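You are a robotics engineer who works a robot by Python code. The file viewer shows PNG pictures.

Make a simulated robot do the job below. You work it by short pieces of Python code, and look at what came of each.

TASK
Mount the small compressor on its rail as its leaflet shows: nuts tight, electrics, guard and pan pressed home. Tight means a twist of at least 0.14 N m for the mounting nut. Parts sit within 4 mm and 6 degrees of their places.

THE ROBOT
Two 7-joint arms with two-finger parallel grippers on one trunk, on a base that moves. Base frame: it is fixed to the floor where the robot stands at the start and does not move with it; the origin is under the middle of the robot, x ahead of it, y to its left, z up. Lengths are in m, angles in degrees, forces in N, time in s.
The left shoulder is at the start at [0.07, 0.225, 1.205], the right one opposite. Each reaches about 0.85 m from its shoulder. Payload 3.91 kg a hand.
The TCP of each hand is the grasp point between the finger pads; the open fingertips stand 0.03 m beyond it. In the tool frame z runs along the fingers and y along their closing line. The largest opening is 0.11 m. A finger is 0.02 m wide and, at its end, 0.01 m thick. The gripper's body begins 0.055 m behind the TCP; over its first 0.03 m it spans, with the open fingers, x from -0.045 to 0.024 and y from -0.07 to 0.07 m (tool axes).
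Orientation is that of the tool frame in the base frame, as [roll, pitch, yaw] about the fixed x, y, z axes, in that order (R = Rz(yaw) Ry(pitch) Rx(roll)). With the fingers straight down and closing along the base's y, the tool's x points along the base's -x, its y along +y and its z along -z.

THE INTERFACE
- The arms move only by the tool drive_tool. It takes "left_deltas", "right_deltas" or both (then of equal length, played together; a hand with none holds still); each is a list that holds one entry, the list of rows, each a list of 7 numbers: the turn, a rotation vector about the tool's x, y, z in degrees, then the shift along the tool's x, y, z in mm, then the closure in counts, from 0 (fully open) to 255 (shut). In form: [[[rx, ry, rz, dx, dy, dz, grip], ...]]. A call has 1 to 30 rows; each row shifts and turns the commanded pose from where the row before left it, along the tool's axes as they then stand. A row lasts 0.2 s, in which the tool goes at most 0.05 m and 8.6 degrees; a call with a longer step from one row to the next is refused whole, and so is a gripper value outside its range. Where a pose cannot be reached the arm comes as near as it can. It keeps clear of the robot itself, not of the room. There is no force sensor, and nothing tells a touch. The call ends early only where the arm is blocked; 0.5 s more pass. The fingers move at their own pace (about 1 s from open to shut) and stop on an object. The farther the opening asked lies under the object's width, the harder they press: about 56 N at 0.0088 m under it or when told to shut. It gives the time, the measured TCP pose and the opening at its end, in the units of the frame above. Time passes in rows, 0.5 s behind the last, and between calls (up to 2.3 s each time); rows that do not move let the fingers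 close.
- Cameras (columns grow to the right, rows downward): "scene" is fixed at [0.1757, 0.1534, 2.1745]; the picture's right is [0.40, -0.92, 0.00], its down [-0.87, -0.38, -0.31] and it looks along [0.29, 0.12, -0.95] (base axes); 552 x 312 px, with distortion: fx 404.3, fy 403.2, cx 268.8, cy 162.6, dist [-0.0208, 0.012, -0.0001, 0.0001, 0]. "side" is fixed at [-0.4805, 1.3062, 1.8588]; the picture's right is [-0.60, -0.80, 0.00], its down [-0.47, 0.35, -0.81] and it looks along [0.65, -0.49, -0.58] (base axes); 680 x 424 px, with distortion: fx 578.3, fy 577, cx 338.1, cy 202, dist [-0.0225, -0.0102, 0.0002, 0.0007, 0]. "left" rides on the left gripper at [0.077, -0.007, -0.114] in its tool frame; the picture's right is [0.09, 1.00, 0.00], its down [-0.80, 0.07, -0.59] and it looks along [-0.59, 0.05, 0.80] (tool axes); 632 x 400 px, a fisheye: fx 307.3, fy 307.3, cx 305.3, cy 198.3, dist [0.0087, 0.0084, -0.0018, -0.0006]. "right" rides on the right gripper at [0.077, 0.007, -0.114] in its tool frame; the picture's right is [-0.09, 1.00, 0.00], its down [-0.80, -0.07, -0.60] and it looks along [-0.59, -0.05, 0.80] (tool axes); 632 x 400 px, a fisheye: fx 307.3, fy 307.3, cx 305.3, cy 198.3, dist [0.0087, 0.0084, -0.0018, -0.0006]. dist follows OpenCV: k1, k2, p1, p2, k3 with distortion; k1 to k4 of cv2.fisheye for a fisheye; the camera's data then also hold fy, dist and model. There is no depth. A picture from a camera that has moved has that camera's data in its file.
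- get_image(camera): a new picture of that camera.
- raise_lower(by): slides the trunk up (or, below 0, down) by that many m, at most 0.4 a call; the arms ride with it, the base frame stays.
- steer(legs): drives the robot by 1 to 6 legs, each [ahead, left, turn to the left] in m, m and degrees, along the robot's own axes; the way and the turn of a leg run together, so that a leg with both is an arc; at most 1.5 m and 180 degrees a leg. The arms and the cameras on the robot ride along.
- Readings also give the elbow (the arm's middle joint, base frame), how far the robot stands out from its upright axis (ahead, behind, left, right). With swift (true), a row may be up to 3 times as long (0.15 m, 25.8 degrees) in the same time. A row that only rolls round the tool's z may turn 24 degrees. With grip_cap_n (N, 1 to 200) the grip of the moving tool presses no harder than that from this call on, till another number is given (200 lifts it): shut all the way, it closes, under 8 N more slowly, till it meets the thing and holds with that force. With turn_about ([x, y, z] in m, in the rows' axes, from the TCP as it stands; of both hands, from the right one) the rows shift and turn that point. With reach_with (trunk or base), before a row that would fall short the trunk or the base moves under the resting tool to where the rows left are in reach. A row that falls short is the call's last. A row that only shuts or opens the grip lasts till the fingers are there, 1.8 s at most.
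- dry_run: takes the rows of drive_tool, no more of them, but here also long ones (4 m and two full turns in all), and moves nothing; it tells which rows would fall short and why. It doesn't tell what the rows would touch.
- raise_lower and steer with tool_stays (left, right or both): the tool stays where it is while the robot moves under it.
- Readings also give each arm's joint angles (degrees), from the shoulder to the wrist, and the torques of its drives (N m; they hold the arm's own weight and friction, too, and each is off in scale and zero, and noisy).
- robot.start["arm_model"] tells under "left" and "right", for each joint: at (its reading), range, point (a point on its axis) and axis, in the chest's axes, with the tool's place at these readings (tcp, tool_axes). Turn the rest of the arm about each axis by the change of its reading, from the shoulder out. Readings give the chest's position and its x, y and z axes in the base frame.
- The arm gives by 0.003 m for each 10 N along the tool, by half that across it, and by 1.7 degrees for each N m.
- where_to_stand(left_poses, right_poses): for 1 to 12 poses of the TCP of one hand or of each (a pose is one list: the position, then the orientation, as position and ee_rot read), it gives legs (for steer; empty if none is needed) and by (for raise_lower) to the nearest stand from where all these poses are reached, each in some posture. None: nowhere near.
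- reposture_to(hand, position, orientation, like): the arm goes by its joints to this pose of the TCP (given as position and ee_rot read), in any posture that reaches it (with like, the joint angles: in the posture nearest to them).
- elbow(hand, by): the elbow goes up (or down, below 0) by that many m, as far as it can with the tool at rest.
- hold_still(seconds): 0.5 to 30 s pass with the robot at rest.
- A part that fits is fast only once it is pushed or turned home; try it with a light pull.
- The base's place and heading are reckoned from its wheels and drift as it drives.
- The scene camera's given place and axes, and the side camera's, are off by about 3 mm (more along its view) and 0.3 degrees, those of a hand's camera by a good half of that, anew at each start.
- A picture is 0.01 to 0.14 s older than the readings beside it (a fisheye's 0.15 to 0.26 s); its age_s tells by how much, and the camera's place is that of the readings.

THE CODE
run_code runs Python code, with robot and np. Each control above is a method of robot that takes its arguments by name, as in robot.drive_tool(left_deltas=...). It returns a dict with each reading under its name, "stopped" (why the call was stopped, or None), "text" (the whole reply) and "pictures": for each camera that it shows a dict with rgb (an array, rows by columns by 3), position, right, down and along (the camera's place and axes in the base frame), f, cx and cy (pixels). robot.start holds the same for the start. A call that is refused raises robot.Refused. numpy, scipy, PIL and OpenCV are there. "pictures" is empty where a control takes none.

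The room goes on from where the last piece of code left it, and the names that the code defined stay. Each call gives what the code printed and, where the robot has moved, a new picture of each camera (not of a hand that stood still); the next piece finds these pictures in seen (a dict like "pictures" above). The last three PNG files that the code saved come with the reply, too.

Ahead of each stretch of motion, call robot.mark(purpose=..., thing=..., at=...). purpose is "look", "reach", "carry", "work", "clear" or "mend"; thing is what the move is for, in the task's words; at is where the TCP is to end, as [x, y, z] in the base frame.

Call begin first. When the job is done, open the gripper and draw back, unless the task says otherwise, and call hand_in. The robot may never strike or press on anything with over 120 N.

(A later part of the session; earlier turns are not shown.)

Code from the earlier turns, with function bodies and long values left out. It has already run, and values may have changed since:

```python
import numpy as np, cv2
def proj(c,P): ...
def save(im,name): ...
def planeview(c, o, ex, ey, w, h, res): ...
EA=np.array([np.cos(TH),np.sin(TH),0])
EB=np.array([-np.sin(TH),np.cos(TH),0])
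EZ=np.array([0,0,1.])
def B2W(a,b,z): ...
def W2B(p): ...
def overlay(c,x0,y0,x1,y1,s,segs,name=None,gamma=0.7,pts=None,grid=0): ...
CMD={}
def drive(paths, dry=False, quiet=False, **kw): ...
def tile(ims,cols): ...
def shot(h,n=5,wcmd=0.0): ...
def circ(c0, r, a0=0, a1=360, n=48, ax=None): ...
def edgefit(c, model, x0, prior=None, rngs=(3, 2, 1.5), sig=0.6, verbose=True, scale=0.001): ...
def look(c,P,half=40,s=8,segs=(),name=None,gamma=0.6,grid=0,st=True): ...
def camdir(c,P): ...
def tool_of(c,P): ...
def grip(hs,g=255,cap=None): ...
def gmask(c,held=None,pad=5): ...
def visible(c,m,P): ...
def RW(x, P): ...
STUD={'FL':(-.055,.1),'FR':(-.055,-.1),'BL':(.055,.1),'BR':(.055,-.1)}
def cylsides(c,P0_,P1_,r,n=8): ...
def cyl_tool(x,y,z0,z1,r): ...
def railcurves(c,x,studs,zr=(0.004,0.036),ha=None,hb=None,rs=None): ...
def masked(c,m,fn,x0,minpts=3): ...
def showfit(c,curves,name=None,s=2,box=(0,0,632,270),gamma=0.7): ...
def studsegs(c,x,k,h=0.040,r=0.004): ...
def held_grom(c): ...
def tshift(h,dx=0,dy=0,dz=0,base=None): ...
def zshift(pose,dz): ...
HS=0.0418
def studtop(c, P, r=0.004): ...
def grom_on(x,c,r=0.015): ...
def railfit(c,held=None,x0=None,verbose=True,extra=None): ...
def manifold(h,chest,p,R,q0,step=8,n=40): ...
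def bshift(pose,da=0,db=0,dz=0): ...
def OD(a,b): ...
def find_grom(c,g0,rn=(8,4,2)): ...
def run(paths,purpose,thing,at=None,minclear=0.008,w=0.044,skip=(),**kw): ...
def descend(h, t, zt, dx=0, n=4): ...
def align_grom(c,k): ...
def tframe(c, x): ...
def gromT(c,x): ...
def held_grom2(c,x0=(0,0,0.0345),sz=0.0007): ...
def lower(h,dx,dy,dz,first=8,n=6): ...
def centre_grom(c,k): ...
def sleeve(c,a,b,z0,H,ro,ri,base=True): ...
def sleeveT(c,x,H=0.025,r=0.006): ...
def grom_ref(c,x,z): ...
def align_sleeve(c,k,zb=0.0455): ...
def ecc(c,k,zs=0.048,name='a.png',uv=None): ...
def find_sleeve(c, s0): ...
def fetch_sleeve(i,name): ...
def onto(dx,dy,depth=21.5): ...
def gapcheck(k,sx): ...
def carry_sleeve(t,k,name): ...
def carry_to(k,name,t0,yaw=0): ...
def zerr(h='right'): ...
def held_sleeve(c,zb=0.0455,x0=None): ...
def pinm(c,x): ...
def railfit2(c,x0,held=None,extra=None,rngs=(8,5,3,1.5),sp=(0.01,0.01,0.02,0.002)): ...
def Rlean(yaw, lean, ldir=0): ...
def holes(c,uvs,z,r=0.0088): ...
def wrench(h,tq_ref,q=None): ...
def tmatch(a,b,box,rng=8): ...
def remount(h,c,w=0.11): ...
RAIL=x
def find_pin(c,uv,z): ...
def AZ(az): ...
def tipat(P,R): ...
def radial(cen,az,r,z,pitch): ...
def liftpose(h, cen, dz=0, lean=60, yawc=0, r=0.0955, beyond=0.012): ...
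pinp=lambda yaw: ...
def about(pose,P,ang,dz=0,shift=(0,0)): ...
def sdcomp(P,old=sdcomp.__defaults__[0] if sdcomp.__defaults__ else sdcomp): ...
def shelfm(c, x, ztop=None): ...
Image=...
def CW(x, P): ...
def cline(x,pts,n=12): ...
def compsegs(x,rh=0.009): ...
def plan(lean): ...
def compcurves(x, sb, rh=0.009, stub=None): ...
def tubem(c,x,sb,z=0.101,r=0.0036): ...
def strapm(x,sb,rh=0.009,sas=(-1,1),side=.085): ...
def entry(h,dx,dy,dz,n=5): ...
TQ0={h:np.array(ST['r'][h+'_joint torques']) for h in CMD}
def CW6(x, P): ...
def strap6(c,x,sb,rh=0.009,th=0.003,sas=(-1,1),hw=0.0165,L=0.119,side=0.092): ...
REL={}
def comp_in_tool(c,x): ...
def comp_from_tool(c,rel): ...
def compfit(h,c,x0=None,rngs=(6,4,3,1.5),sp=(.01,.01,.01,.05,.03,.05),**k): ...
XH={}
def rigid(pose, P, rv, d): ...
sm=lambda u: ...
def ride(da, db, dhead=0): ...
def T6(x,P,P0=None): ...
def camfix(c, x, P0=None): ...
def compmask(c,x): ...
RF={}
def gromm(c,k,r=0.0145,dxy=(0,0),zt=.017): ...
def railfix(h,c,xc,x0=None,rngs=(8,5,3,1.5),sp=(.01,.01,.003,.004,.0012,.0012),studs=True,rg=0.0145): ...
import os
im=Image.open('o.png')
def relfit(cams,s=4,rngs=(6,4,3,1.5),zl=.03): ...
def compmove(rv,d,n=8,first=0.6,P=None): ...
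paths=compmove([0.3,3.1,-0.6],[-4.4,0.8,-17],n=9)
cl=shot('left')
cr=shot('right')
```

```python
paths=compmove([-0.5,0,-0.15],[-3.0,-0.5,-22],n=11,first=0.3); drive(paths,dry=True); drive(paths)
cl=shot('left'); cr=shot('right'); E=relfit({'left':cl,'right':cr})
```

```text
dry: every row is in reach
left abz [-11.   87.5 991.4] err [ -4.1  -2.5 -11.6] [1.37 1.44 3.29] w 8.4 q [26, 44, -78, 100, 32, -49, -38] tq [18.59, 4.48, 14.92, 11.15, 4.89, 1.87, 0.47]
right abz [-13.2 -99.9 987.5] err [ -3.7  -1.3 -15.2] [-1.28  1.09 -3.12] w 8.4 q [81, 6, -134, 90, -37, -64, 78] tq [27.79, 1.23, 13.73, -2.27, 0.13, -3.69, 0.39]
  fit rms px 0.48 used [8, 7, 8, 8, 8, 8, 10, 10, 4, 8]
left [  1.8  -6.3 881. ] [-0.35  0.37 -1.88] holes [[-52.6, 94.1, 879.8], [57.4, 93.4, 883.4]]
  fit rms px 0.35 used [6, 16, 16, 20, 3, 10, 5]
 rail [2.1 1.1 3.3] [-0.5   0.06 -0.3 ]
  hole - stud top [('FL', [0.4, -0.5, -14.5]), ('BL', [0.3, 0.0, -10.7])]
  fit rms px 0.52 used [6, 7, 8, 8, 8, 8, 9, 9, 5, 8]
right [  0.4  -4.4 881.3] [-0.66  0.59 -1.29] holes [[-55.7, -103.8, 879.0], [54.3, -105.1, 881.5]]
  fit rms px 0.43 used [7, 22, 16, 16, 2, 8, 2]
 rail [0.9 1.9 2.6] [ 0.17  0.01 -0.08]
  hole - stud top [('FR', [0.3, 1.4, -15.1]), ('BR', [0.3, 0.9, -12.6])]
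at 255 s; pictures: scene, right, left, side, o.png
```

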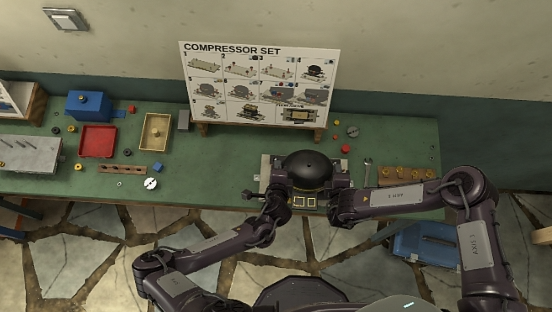

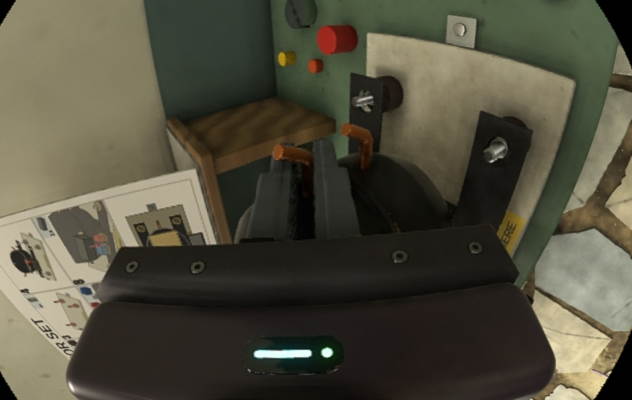

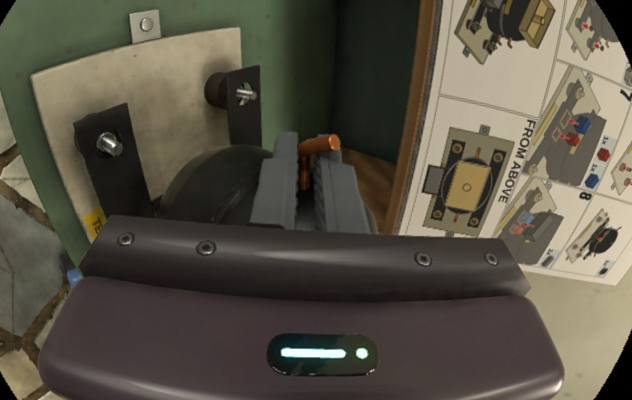

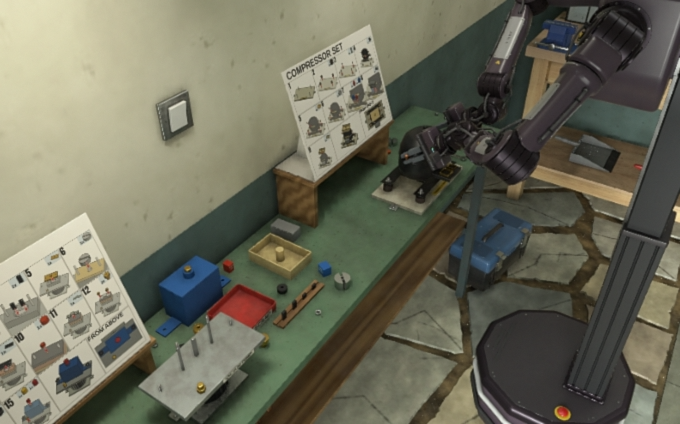

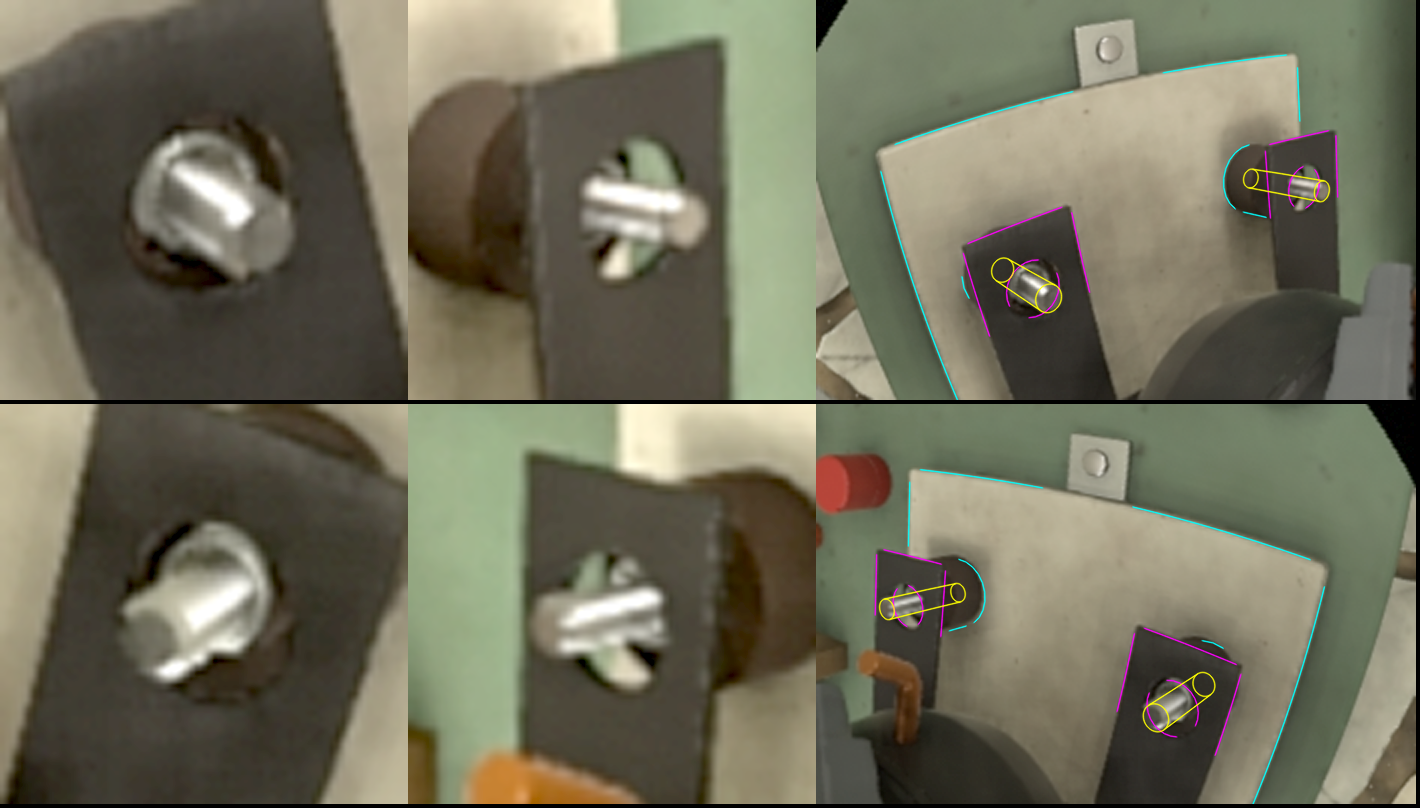

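```python
paths=compmove([0,0,0],[-0.3,-0.5,-15],n=10,first=0.25); drive(paths,dry=True); drive(paths)
for h in CMD: print(h,wrench(h,TQ0[h]).round(1))
cl=shot('left'); cr=shot('right'); E=relfit({'left':cl,'right':cr},zl=.022)
```

```text
dry: every row is in reach
left abz [-10.7  89.9 980. ] err [-3.5  0.4 -8. ] [1.18 0.45 2.4 ] w 8.3 q [26, 43, -77, 97, 30, -46, -36] tq [13.74, 2.22, 10.29, 9.57, 3.21, 1.37, 0.32]
right abz [-11.  -97.7 982.8] err [-1.3  1.4 -4.9] [-0.66  1.31 -4.17] w 8.5 q [80, 4, -136, 88, -36, -63, 77] tq [14.25, 3.36, 3.33, 0.09, -0.18, -0.51, 0.93]
left [ 1.8 -2.1 18.4]
right [-1.2 -8.2  3.3]
  fit rms px 0.39 used [6, 6, 10, 8, 8, 1, 6, 10, 8, 1]
left [  1.4  -6.9 872.8] [ 0.17 -0.88 -2.24] holes [[-53.8, 92.9, 869.2], [56.1, 93.3, 873.4]]
  fit rms px 0.41 used [6, 16, 16, 19, 8]
 rail [1.4 1.5 1.9] [-0.14  0.01 -0.43]
  hole - stud top [('FL', [-0.4, -2.1, -24.3]), ('BL', [-0.5, -0.2, -20.0])]
  fit rms px 0.29 used [6, 7, 8, 8, 8, 3, 6, 8, 3, 7]
right [  0.4  -5.5 871.8] [-0.65 -0.56 -0.77] holes [[-55.7, -104.8, 872.0], [54.3, -106.1, 873.5]]
  fit rms px 0.36 used [6, 21, 16, 16, 6]
 rail [1.3 1.7 1.7] [ 0.37  0.02 -0.25]
  hole - stud top [('FR', [0.2, 0.4, -20.8]), ('BR', [0.2, 0.3, -19.3])]
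at 258 s; pictures: scene, right, left, side, o.png
```

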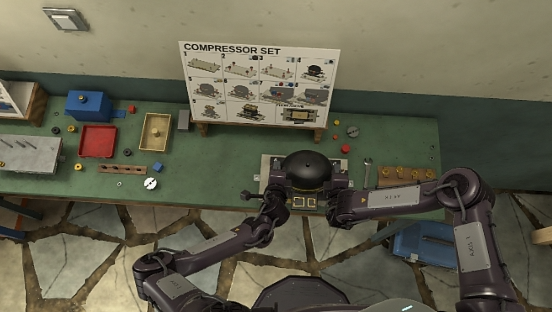

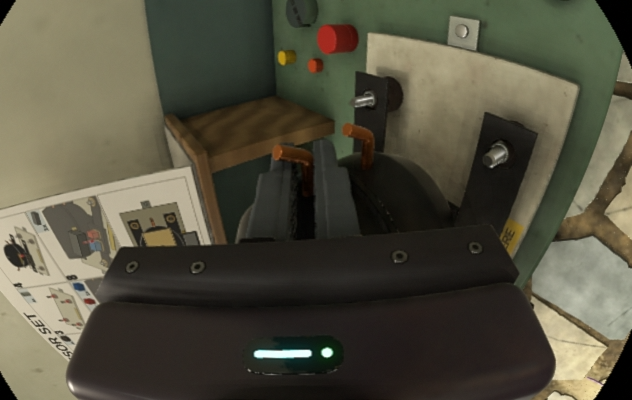

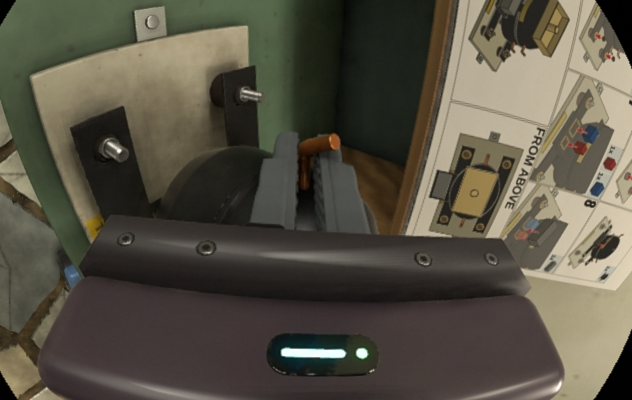

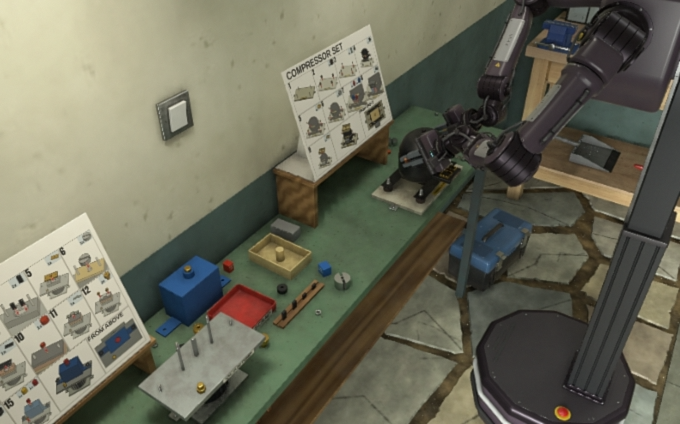

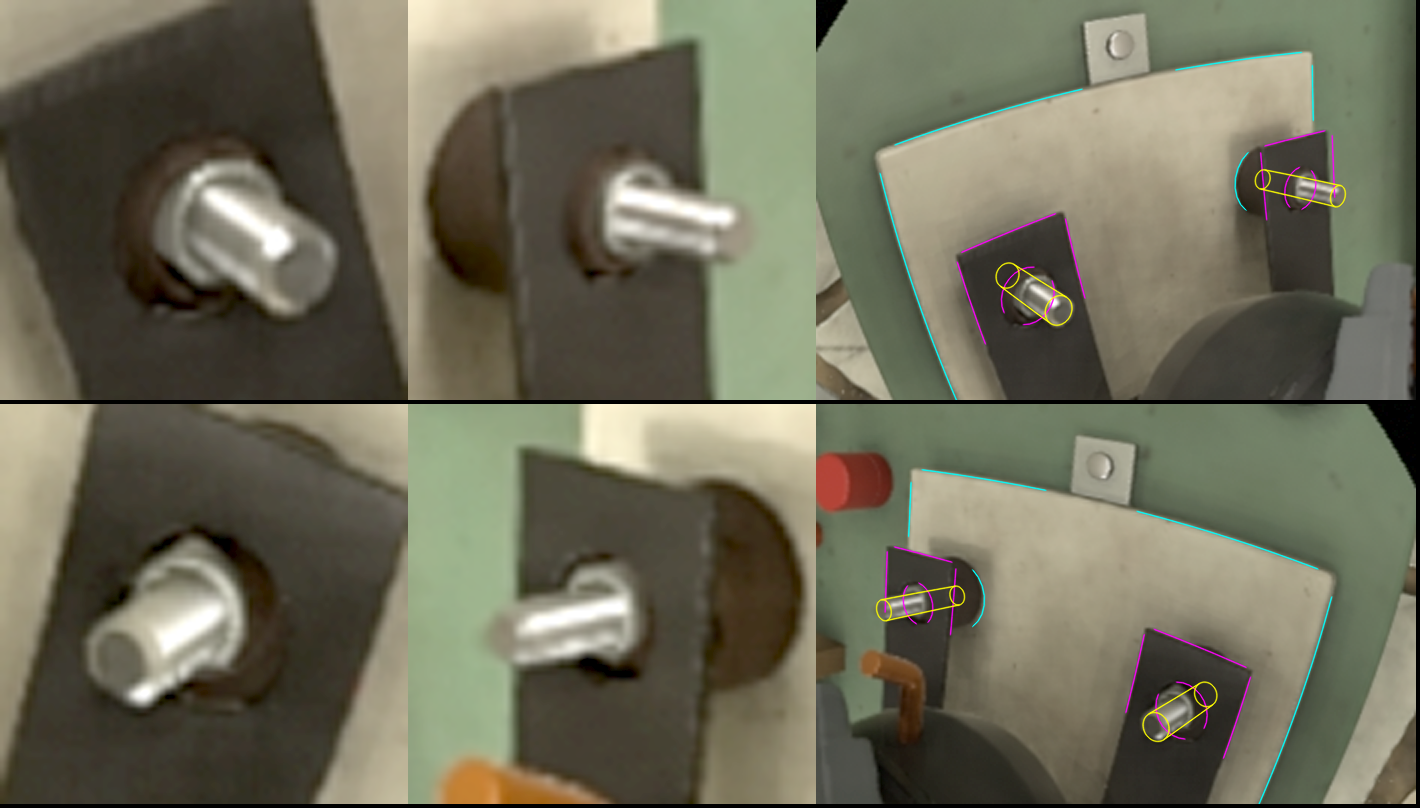

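```python
cl=shot('left',n=12); cr=shot('right',n=12)
def darkzoom(c,P,half=22,s=12,top=90,segs=()):
    u,v=proj(c,P)[0]; x0=int(u-half); y0=int(v-half); a=c['rgb'][y0:y0+2*half,x0:x0+2*half].astype(float)
    a=np.clip((a-8)/(top-8),0,1)**0.8*255; im=cv2.resize(a.astype(np.uint8),None,fx=s,fy=s,interpolation=cv2.INTER_CUBIC)
    for Pp,col in segs:
        uv=(proj(c,Pp)-[x0,y0]+.5)*s-.5; cv2.polylines(im,[np.round(uv*16).astype(np.int32)],False,col,1,cv2.LINE_AA,4)
    return im
ims=[]
for h,c in(('left',cl),('right',cr)):
    d=camfix(c,RF[h])
    for k in(('FL','BL') if h=='left' else('FR','BR')):
        ims.append(darkzoom(d,RW(RAIL,[*STUD[k],.023])[0],22,14))
save(tile(ims,2),'o.png')
```

```text
at 262 s; pictures: o.png
```

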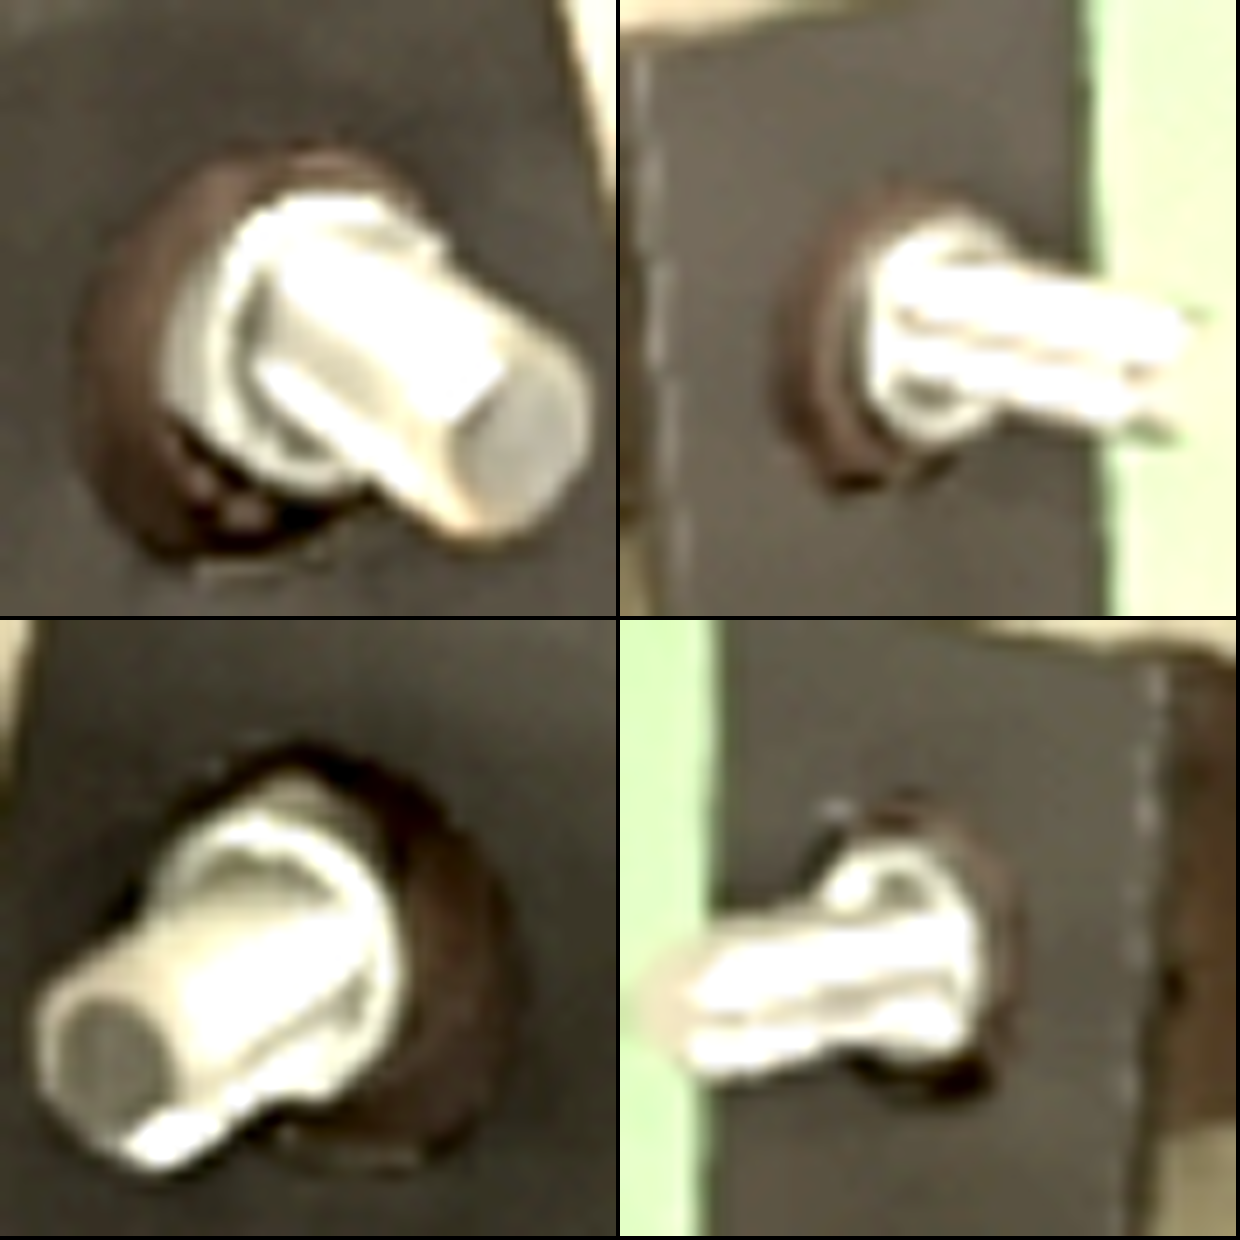

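```python
E=relfit({'left':cl,'right':cr},zl=.022,rngs=(3,2,1.5))
ims=[]
for h,c in(('left',cl),('right',cr)):
    d=camfix(c,RF[h]); d2=dict(d); d2['rgb']=(np.clip((d['rgb'].astype(float)-8)/110,0,1)**0.8*255).astype(np.uint8)
    for k in(('FL','BL') if h=='left' else('FR','BR')):
        P=RW(RAIL,[*STUD[k],.0235])[0]; res=0.00006
        im=planeview(d2,P,-EB,-EA,0.032,0.032,res).copy(); n=im.shape[0]/2
        cv2.circle(im,(int(n),int(n)),int(0.004/res),(0,255,255),1); cv2.circle(im,(int(n),int(n)),int(0.008/res),(0,255,0),1)
        cv2.circle(im,(int(n-E[k][1]/1000/res),int(n-E[k][0]/1000/res)),int(0.00885/res),(255,0,255),1); cv2.putText(im,k,(5,20),0,0.7,(255,255,0),2); ims.append(im)
save(tile([ims[1],ims[3],ims[0],ims[2]],2),'o2.png')
```

```text
fit rms px 0.4 used [9, 4, 9, 8, 8, 2, 8, 10, 8, 2]
left [  0.1  -7.2 872. ] [ 0.12 -0.75 -1.82] holes [[-55.1, 92.6, 868.9], [54.9, 92.9, 872.4]]
  fit rms px 0.4 used [6, 16, 16, 19, 8]
 rail [0.9 2.  0.7] [ 0.05 -0.01 -0.35]
  hole - stud top [('FL', [-1.0, -2.6, -23.6]), ('BL', [-1.1, -1.0, -20.1])]
  fit rms px 0.39 used [8, 8, 9, 8, 8, 5, 5, 9, 2, 7]
right [ -0.1  -5.5 872.8] [-0.71 -0.59 -0.75] holes [[-56.3, -104.8, 873.1], [53.7, -106.2, 874.5]]
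  fit rms px 0.34 used [6, 21, 16, 16, 6]
 rail [1.3 2.6 1.8] [ 0.09  0.01 -0.25]
  hole - stud top [('FR', [-0.4, -0.6, -20.3]), ('BR', [-0.4, -0.8, -18.8])]
at 262 s; pictures: o.png, o2.png
```

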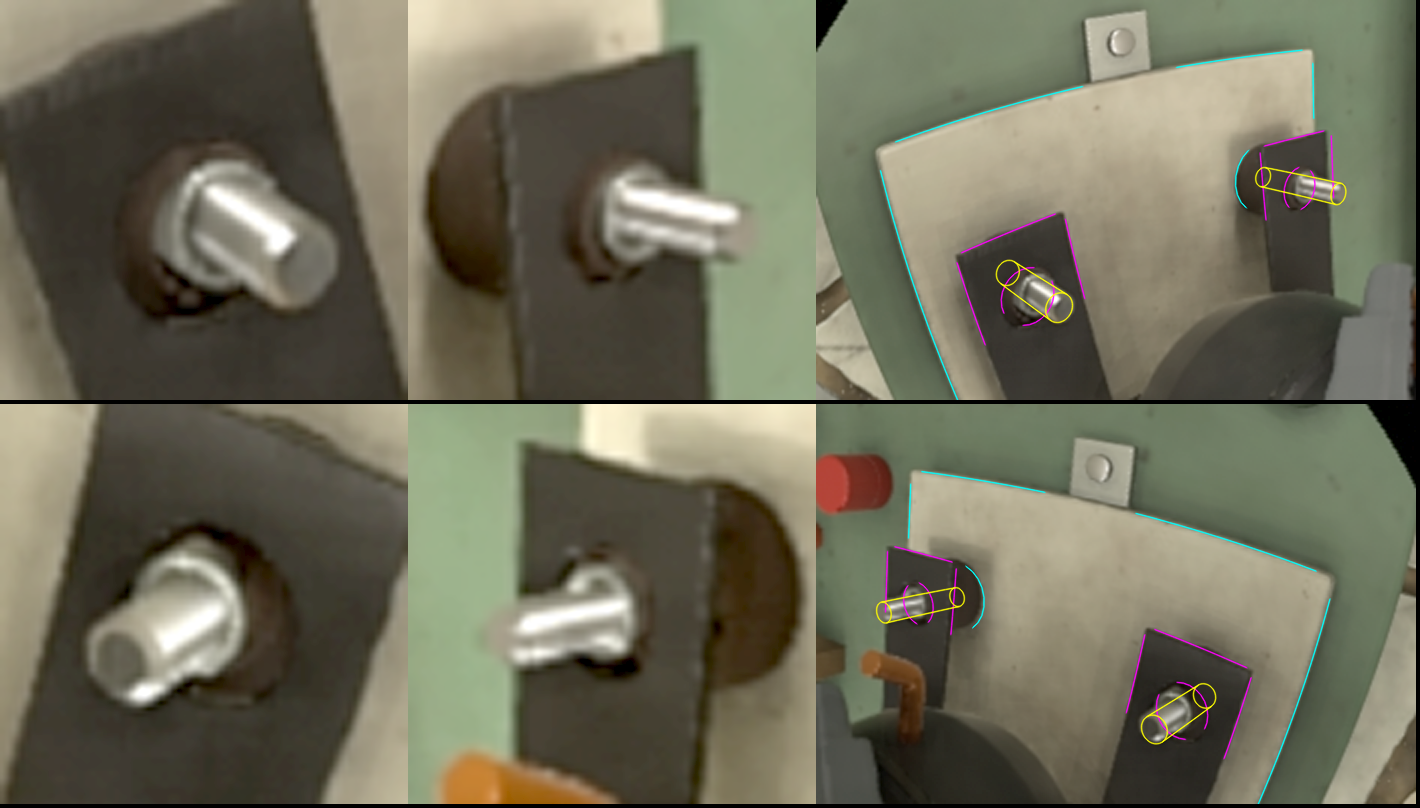

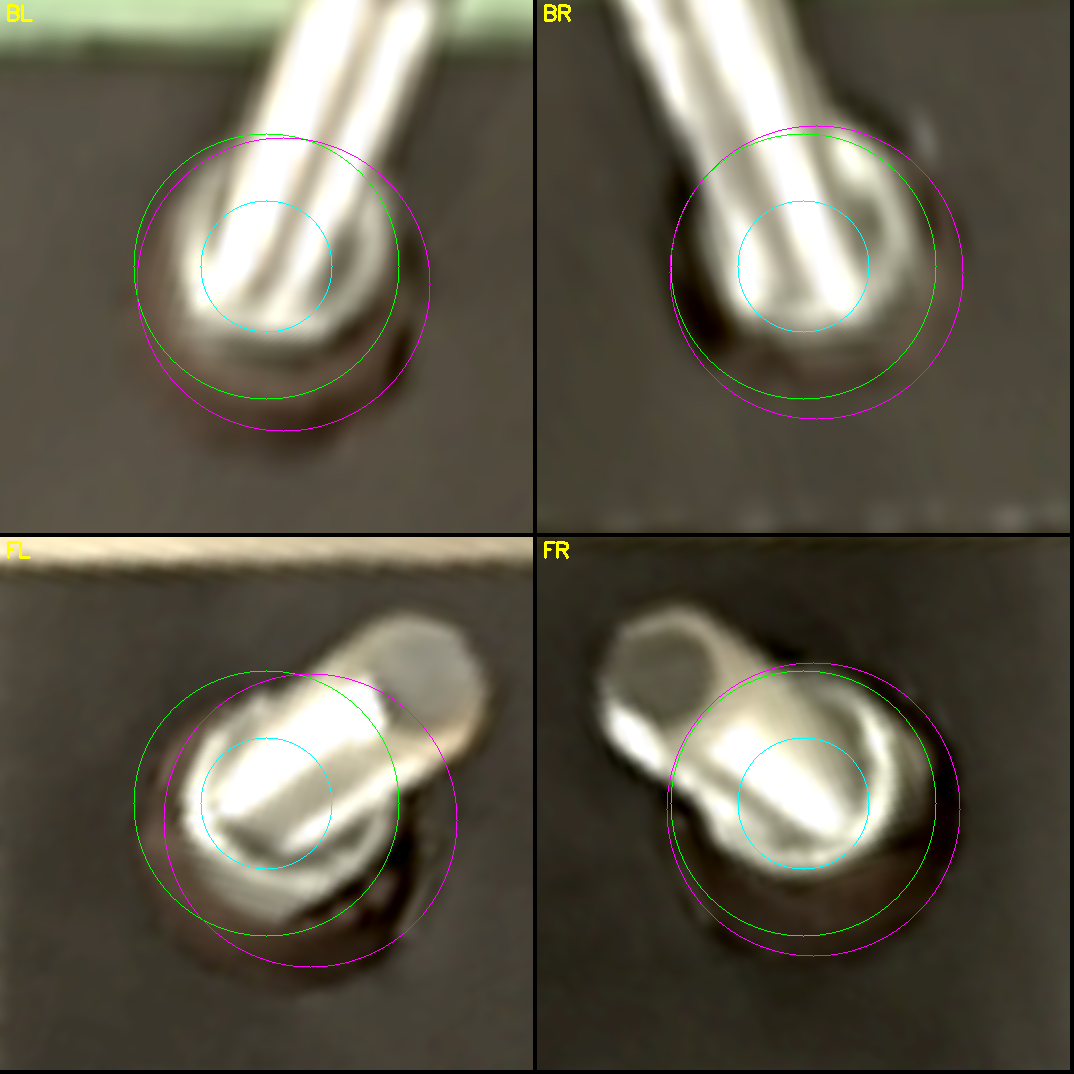

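```python
t=np.radians(np.arange(0,361,45)); off=[(-1.5,0)]+[(-3.2*np.cos(u),-3.0*np.sin(u)) for u in t]+[(-1.5,0),(0,0)]
n=len(off)
paths={'left':([bshift(CMD['left'],0.3*o[0],o[1],-3*(i+1)/n) for i,o in enumerate(off)],None),'right':([bshift(CMD['right'],o[0],o[1],-1*(i+1)/n) for i,o in enumerate(off)],None)}
robot.mark(purpose='work',thing='compressor (seat its feet over the grommet necks)',at=CMD['right'][0].round(4).tolist())
drive(paths)
for h in CMD: print(h,wrench(h,TQ0[h]).round(1))
cl=shot('left'); cr=shot('right'); E=relfit({'left':cl,'right':cr},zl=.022)
```

```text
left abz [ -9.4  89.6 979.1] err [-2.2  0.2 -5.9] [1.28 0.5  2.12] w 8.1 q [25, 42, -77, 97, 30, -46, -36] tq [13.56, 2.84, 9.7, 9.07, 2.99, 0.83, 0.23]
right abz [-12.4 -99.1 983.8] err [-2.6  0.1 -2.9] [-0.26  1.66 -4.53] w 8.5 q [80, 4, -136, 87, -37, -64, 77] tq [15.36, 2.55, 4.36, -0.32, 0.16, -0.21, 1.02]
left [ 1.5 -1.3 17.5]
right [ 1.1 -5.8  3.1]
  fit rms px 0.54 used [6, 5, 10, 8, 8, 9, 2, 10, 8, 7]
left [  1.   -8.2 870.2] [-0.19 -1.03 -1.2 ] holes [[-53.6, 91.9, 867.2], [56.4, 91.6, 869.5]]
  fit rms px 0.44 used [6, 16, 16, 20, 8]
 rail [2.4 1.6 0.4] [ 0.06 -0.01 -0.36]
  hole - stud top [('FL', [-1.0, -3.0, -25.0]), ('BL', [-1.0, -2.0, -22.7])]
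  fit rms px 0.39 used [8, 7, 10, 8, 8, 7, 5, 10, 1, 8]
right [ -0.5  -7.3 872.4] [-0.77 -1.13 -0.85] holes [[-56.9, -106.6, 873.6], [53.1, -108.0, 875.2]]
  fit rms px 0.36 used [5, 20, 16, 16, 7]
 rail [0.8 1.2 2.9] [ 0.15  0.01 -0.2 ]
  hole - stud top [('FR', [-0.5, -0.9, -20.9]), ('BR', [-0.6, -1.3, -19.2])]
at 266 s; pictures: scene, side, o.png
```

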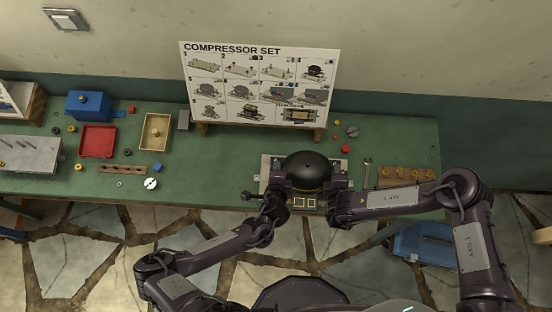

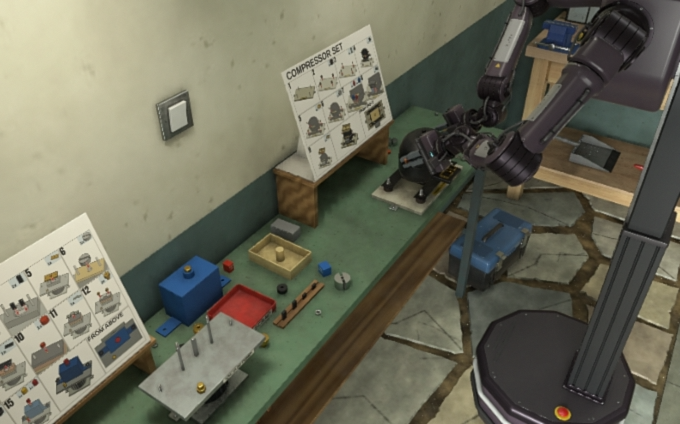

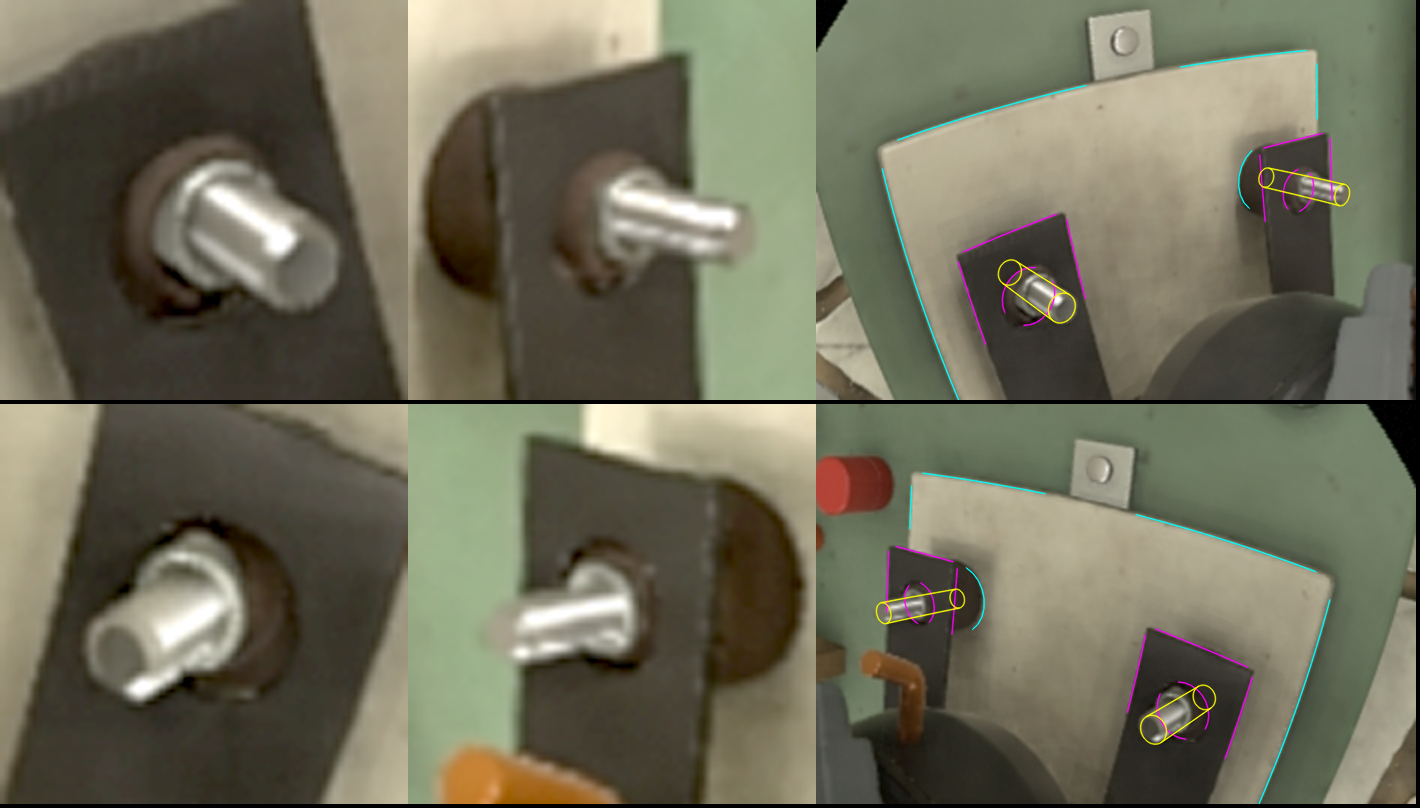

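```python
def feetview(E,cams,name='o2.png',top=90,circles=True):
    ims={}
    for h,c in cams.items():
        d=camfix(c,RF[h]); d2=dict(d); d2['rgb']=(np.clip((d['rgb'].astype(float)-8)/(top-8),0,1)**0.8*255).astype(np.uint8)
        for k in(('FL','BL') if h=='left' else('FR','BR')):
            P=RW(RAIL,[*STUD[k],.0235])[0]; res=0.00006
            im=planeview(d2,P,-EB,-EA,0.032,0.032,res).copy(); n=im.shape[0]/2
            if circles:
                cv2.circle(im,(int(n),int(n)),int(0.004/res),(0,255,255),1)
                cv2.circle(im,(int(n-E[k][1]/1000/res),int(n-E[k][0]/1000/res)),int(0.00885/res),(255,0,255),1)
            cv2.putText(im,k,(5,20),0,0.7,(255,255,0),2); ims[k]=im
    save(tile([ims[k] for k in('BL','BR','FL','FR')],2),name)
cl=shot('left',n=12); cr=shot('right',n=12); feetview(E,{'left':cl,'right':cr},top=70,circles=False)
```

```text
at 270 s; pictures: o2.png
```

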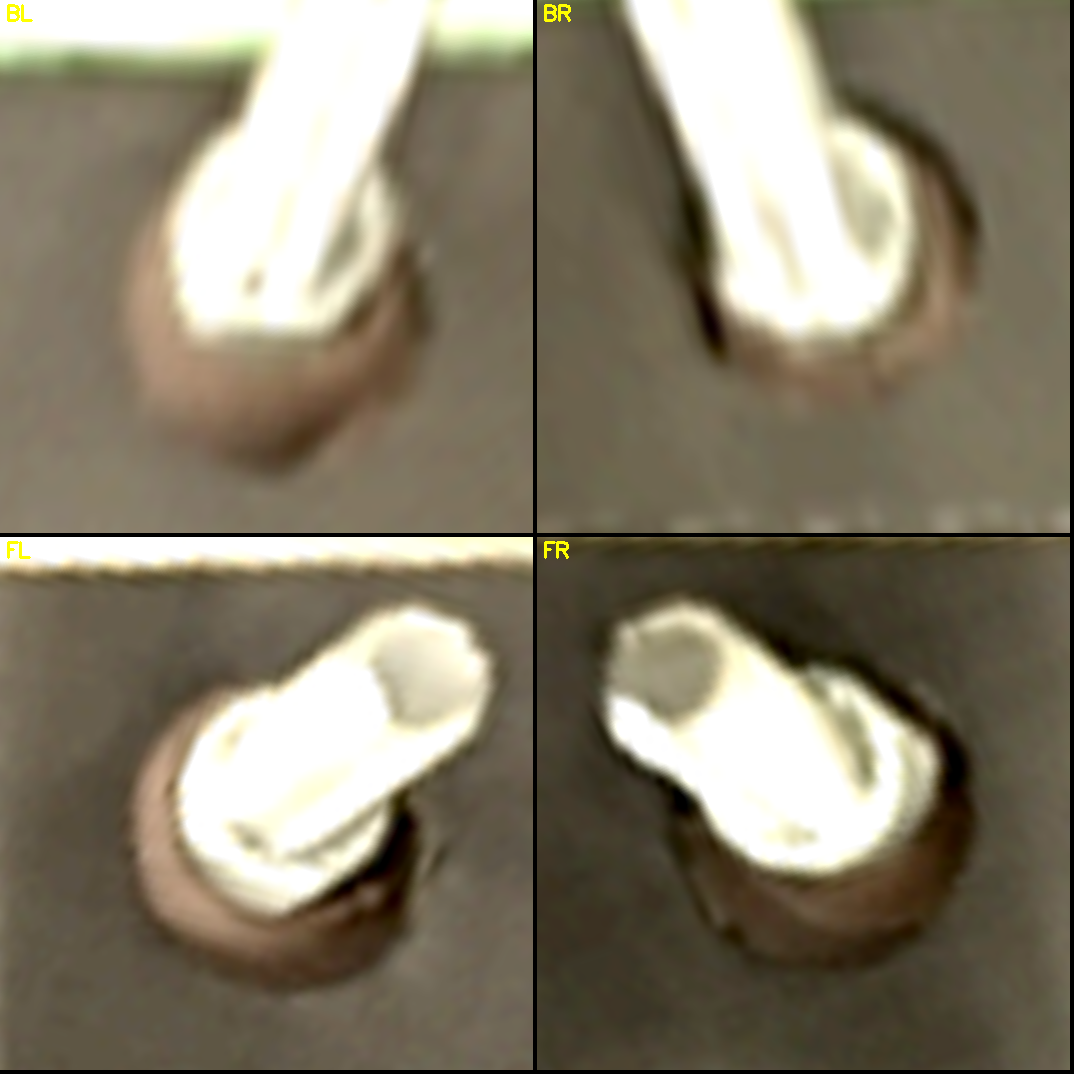

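```python
c0=np.array([0.8,2.4]); t=np.radians(np.arange(0,541,45))
off=[(0,0,3),(0.4,2.5,5)]+[(c0[0]+3.6*np.sin(u),c0[1]+3.2*np.cos(u),5-8*i/12) for i,u in enumerate(t)]+[(c0[0],c0[1]-0.5,-4),(c0[0],c0[1]-0.3,-5)]
paths={'left':([bshift(CMD['left'],0.4*o[0]+.3,o[1],o[2]*0.6) for o in off],None),'right':([bshift(CMD['right'],*o) for o in off],None)}
drive(paths)
for h in CMD: print(h,wrench(h,TQ0[h]).round(1))
cl=shot('left'); cr=shot('right'); E=relfit({'left':cl,'right':cr},zl=.022); feetview(E,{'left':cl,'right':cr},top=90,circles=False)
```

```text
left abz [ -9.7  89.7 978.7] err [-3.1 -1.8 -3.3] [1.08 0.75 2.31] w 8.1 q [25, 42, -77, 96, 30, -46, -36] tq [11.22, 4.17, 7.97, 7.16, 2.63, 0.13, 0.19]
right abz [-12.2 -98.8 983.6] err [-3.2 -1.8  1.9] [ 0.04  1.43 -4.57] w 8.5 q [79, 5, -135, 87, -34, -64, 73] tq [9.47, 2.78, 1.35, -0.25, 0.41, 1.53, 1.03]
left [ 0.7  0.4 12.8]
right [  4.3  -4.1 -13. ]
  fit rms px 0.58 used [9, 7, 10, 8, 8, 9, 6, 10, 8, 6]
left [  1.5  -7.6 870.1] [ 0.   -0.85 -1.43] holes [[-53.5, 92.3, 867.3], [56.5, 92.4, 870.0]]
  fit rms px 0.46 used [6, 16, 16, 19, 8]
 rail [2.7 2.2 0.9] [ 0.14 -0.   -0.3 ]
  hole - stud top [('FL', [-1.1, -3.1, -25.6]), ('BL', [-1.2, -1.8, -22.9])]
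  fit rms px 0.3 used [9, 4, 10, 8, 8, 3, 6, 10, 1, 7]
right [ -0.2  -6.9 871.3] [-0.63 -1.14 -1.06] holes [[-56.3, -106.3, 872.3], [53.7, -107.5, 874.3]]
  fit rms px 0.31 used [6, 19, 16, 16, 7]
 rail [0.9 1.3 2.6] [ 0.22  0.02 -0.12]
  hole - stud top [('FR', [-0.1, -0.6, -21.7]), ('BR', [-0.1, -0.9, -19.6])]
at 277 s; pictures: scene, side, o.png, o2.png
```

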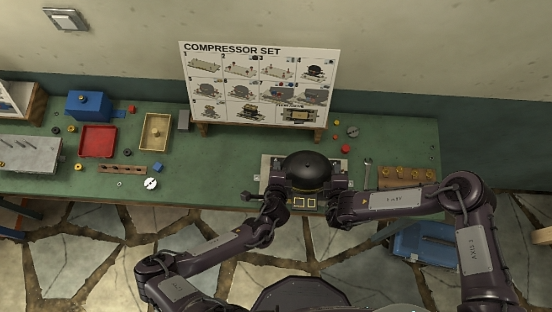

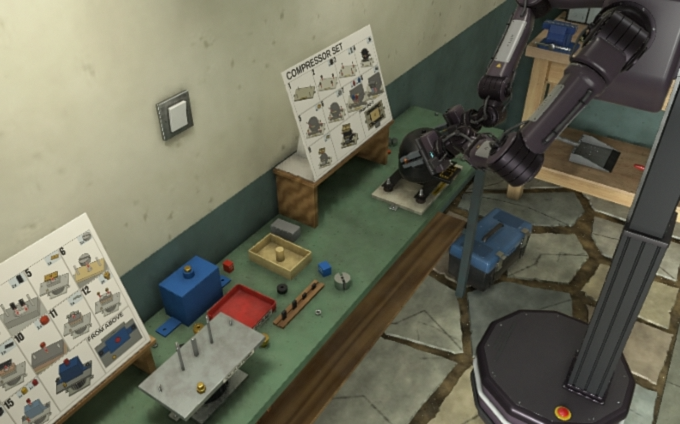

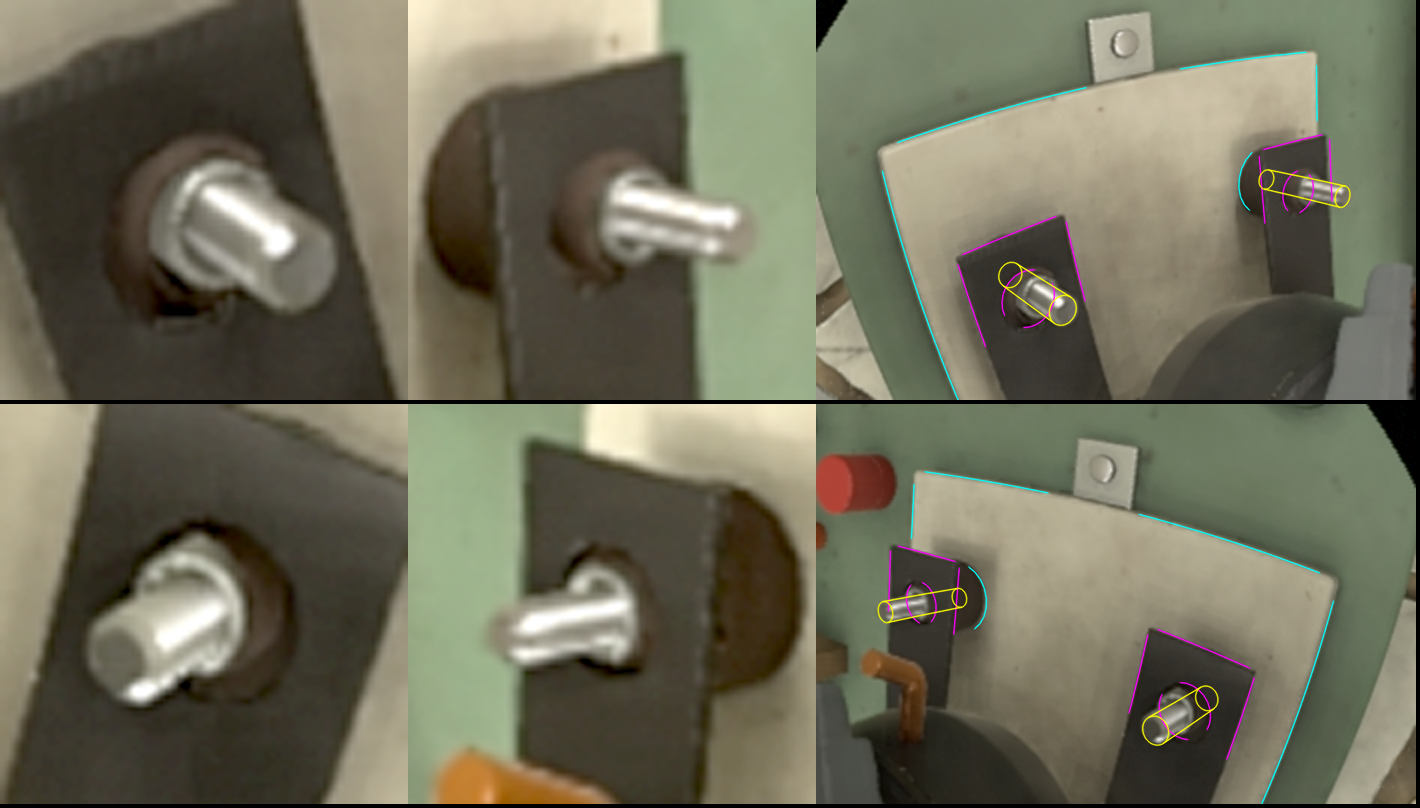

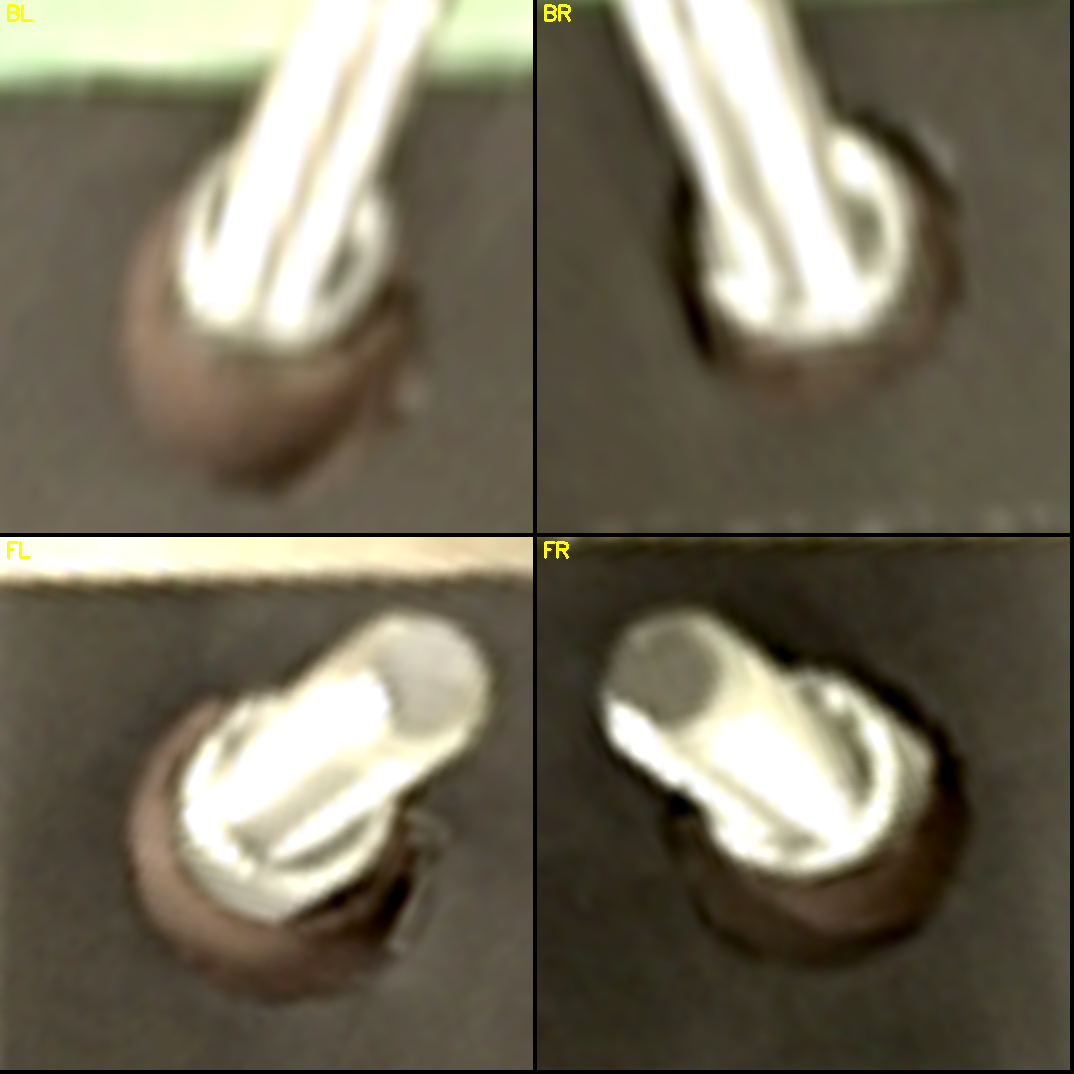

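```python
cr=shot('right',n=12); cl=shot('left',n=12)
for h,c,k in(('right',cr,'BR'),('left',cl,'BL')):
    x=comp_from_tool(c,REL[h]); x,mc,H=compfit(h,c,x,rngs=(2,1.5),sp=(.01,.01,.01,.05,.004,.05))
    d=camfix(c,RF[h]); xd=comp_from_tool(d,comp_in_tool(c,x)); sb=1 if h=='left' else -1
    P0=RW(RAIL,[*STUD[k],0])[0]; dd=camdir(d,P0)
    g=edgefit(d,lambda y:[circ(P0+EA*y[0]+EB*y[1],0.0145,dd-88,dd+88,30)],[0,0],rngs=(3,2,1.5)); print(k,'grommet',g*1000)
    g3=edgefit(d,lambda y:[circ(P0+EA*y[0]+EB*y[1],y[2],dd-88,dd+88,30)],[0,0,0.0145],rngs=(3,2,1.5)); print(k,'grommet free r',g3*1000)
    s=edgefit(d,lambda y:cylsides(d,P0+EA*y[0]+EB*y[1]+EZ*0.030,P0+EA*y[0]+EB*y[1]+EZ*0.040,0.004,10)+[circ(P0+EA*y[0]+EB*y[1]+EZ*HS,0.0033,dd+120,dd+240,8)],[0,0],rngs=(2,1.5)); print(k,'stud',s*1000)
    Hh=W2B(CW6(xd,[.055,sb*.1,0])[0])-W2B(P0); print('hole',Hh*1000)
    globals()['im'+k]=look(d,P0+EZ*0.018,32,11,[circ(P0+EA*g[0]+EB*g[1],0.0145,dd-88,dd+88,30),circ(P0+EA*g[0]+EB*g[1]+EZ*0.0225,0.008),circ(CW6(xd,[.055,sb*.1,0.0019])[0],0.00885),circ(P0+EA*s[0]+EB*s[1]+EZ*HS,0.0033)])
save(np.hstack([imBL,imBR]),'o.png')
```

```text
fit rms px 0.39 used [9, 8, 10, 8, 8, 3, 6, 10, 2, 7]
right [ -0.4  -7.  871.5] [-0.57 -1.21 -0.92] holes [[-56.4, -106.4, 872.7], [53.6, -107.5, 874.5]]
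  fit rms px 0.18 used [30]
BR grommet [ 0.81169371 -1.18589244]
  fit rms px 0.12 used [30]
BR grommet free r [ 1.19622177 -1.0789062  14.80630886]
  fit rms px 0.21 used [1, 10, 8]
BR stud [ 0.76580329 -0.29011345]
hole [-0.2803921  -0.86998844 22.3182321 ]
  fit rms px 0.55 used [7, 6, 10, 8, 8, 8, 6, 10, 7, 7]
left [  1.   -7.8 870.8] [-0.06 -1.   -1.16] holes [[-53.8, 92.2, 868.0], [56.1, 92.1, 870.2]]
  fit rms px 0.17 used [30]
BL grommet [-0.17035663 -1.24444794]
  fit rms px 0.11 used [30]
BL grommet free r [ 0.20871464 -1.41303126 14.81240201]
  fit rms px 0.32 used [10, 0, 8]
BL stud [1.63178701 0.21063527]
hole [-1.47304362 -2.08285237 19.09079933]
at 281 s; pictures: o.png
```

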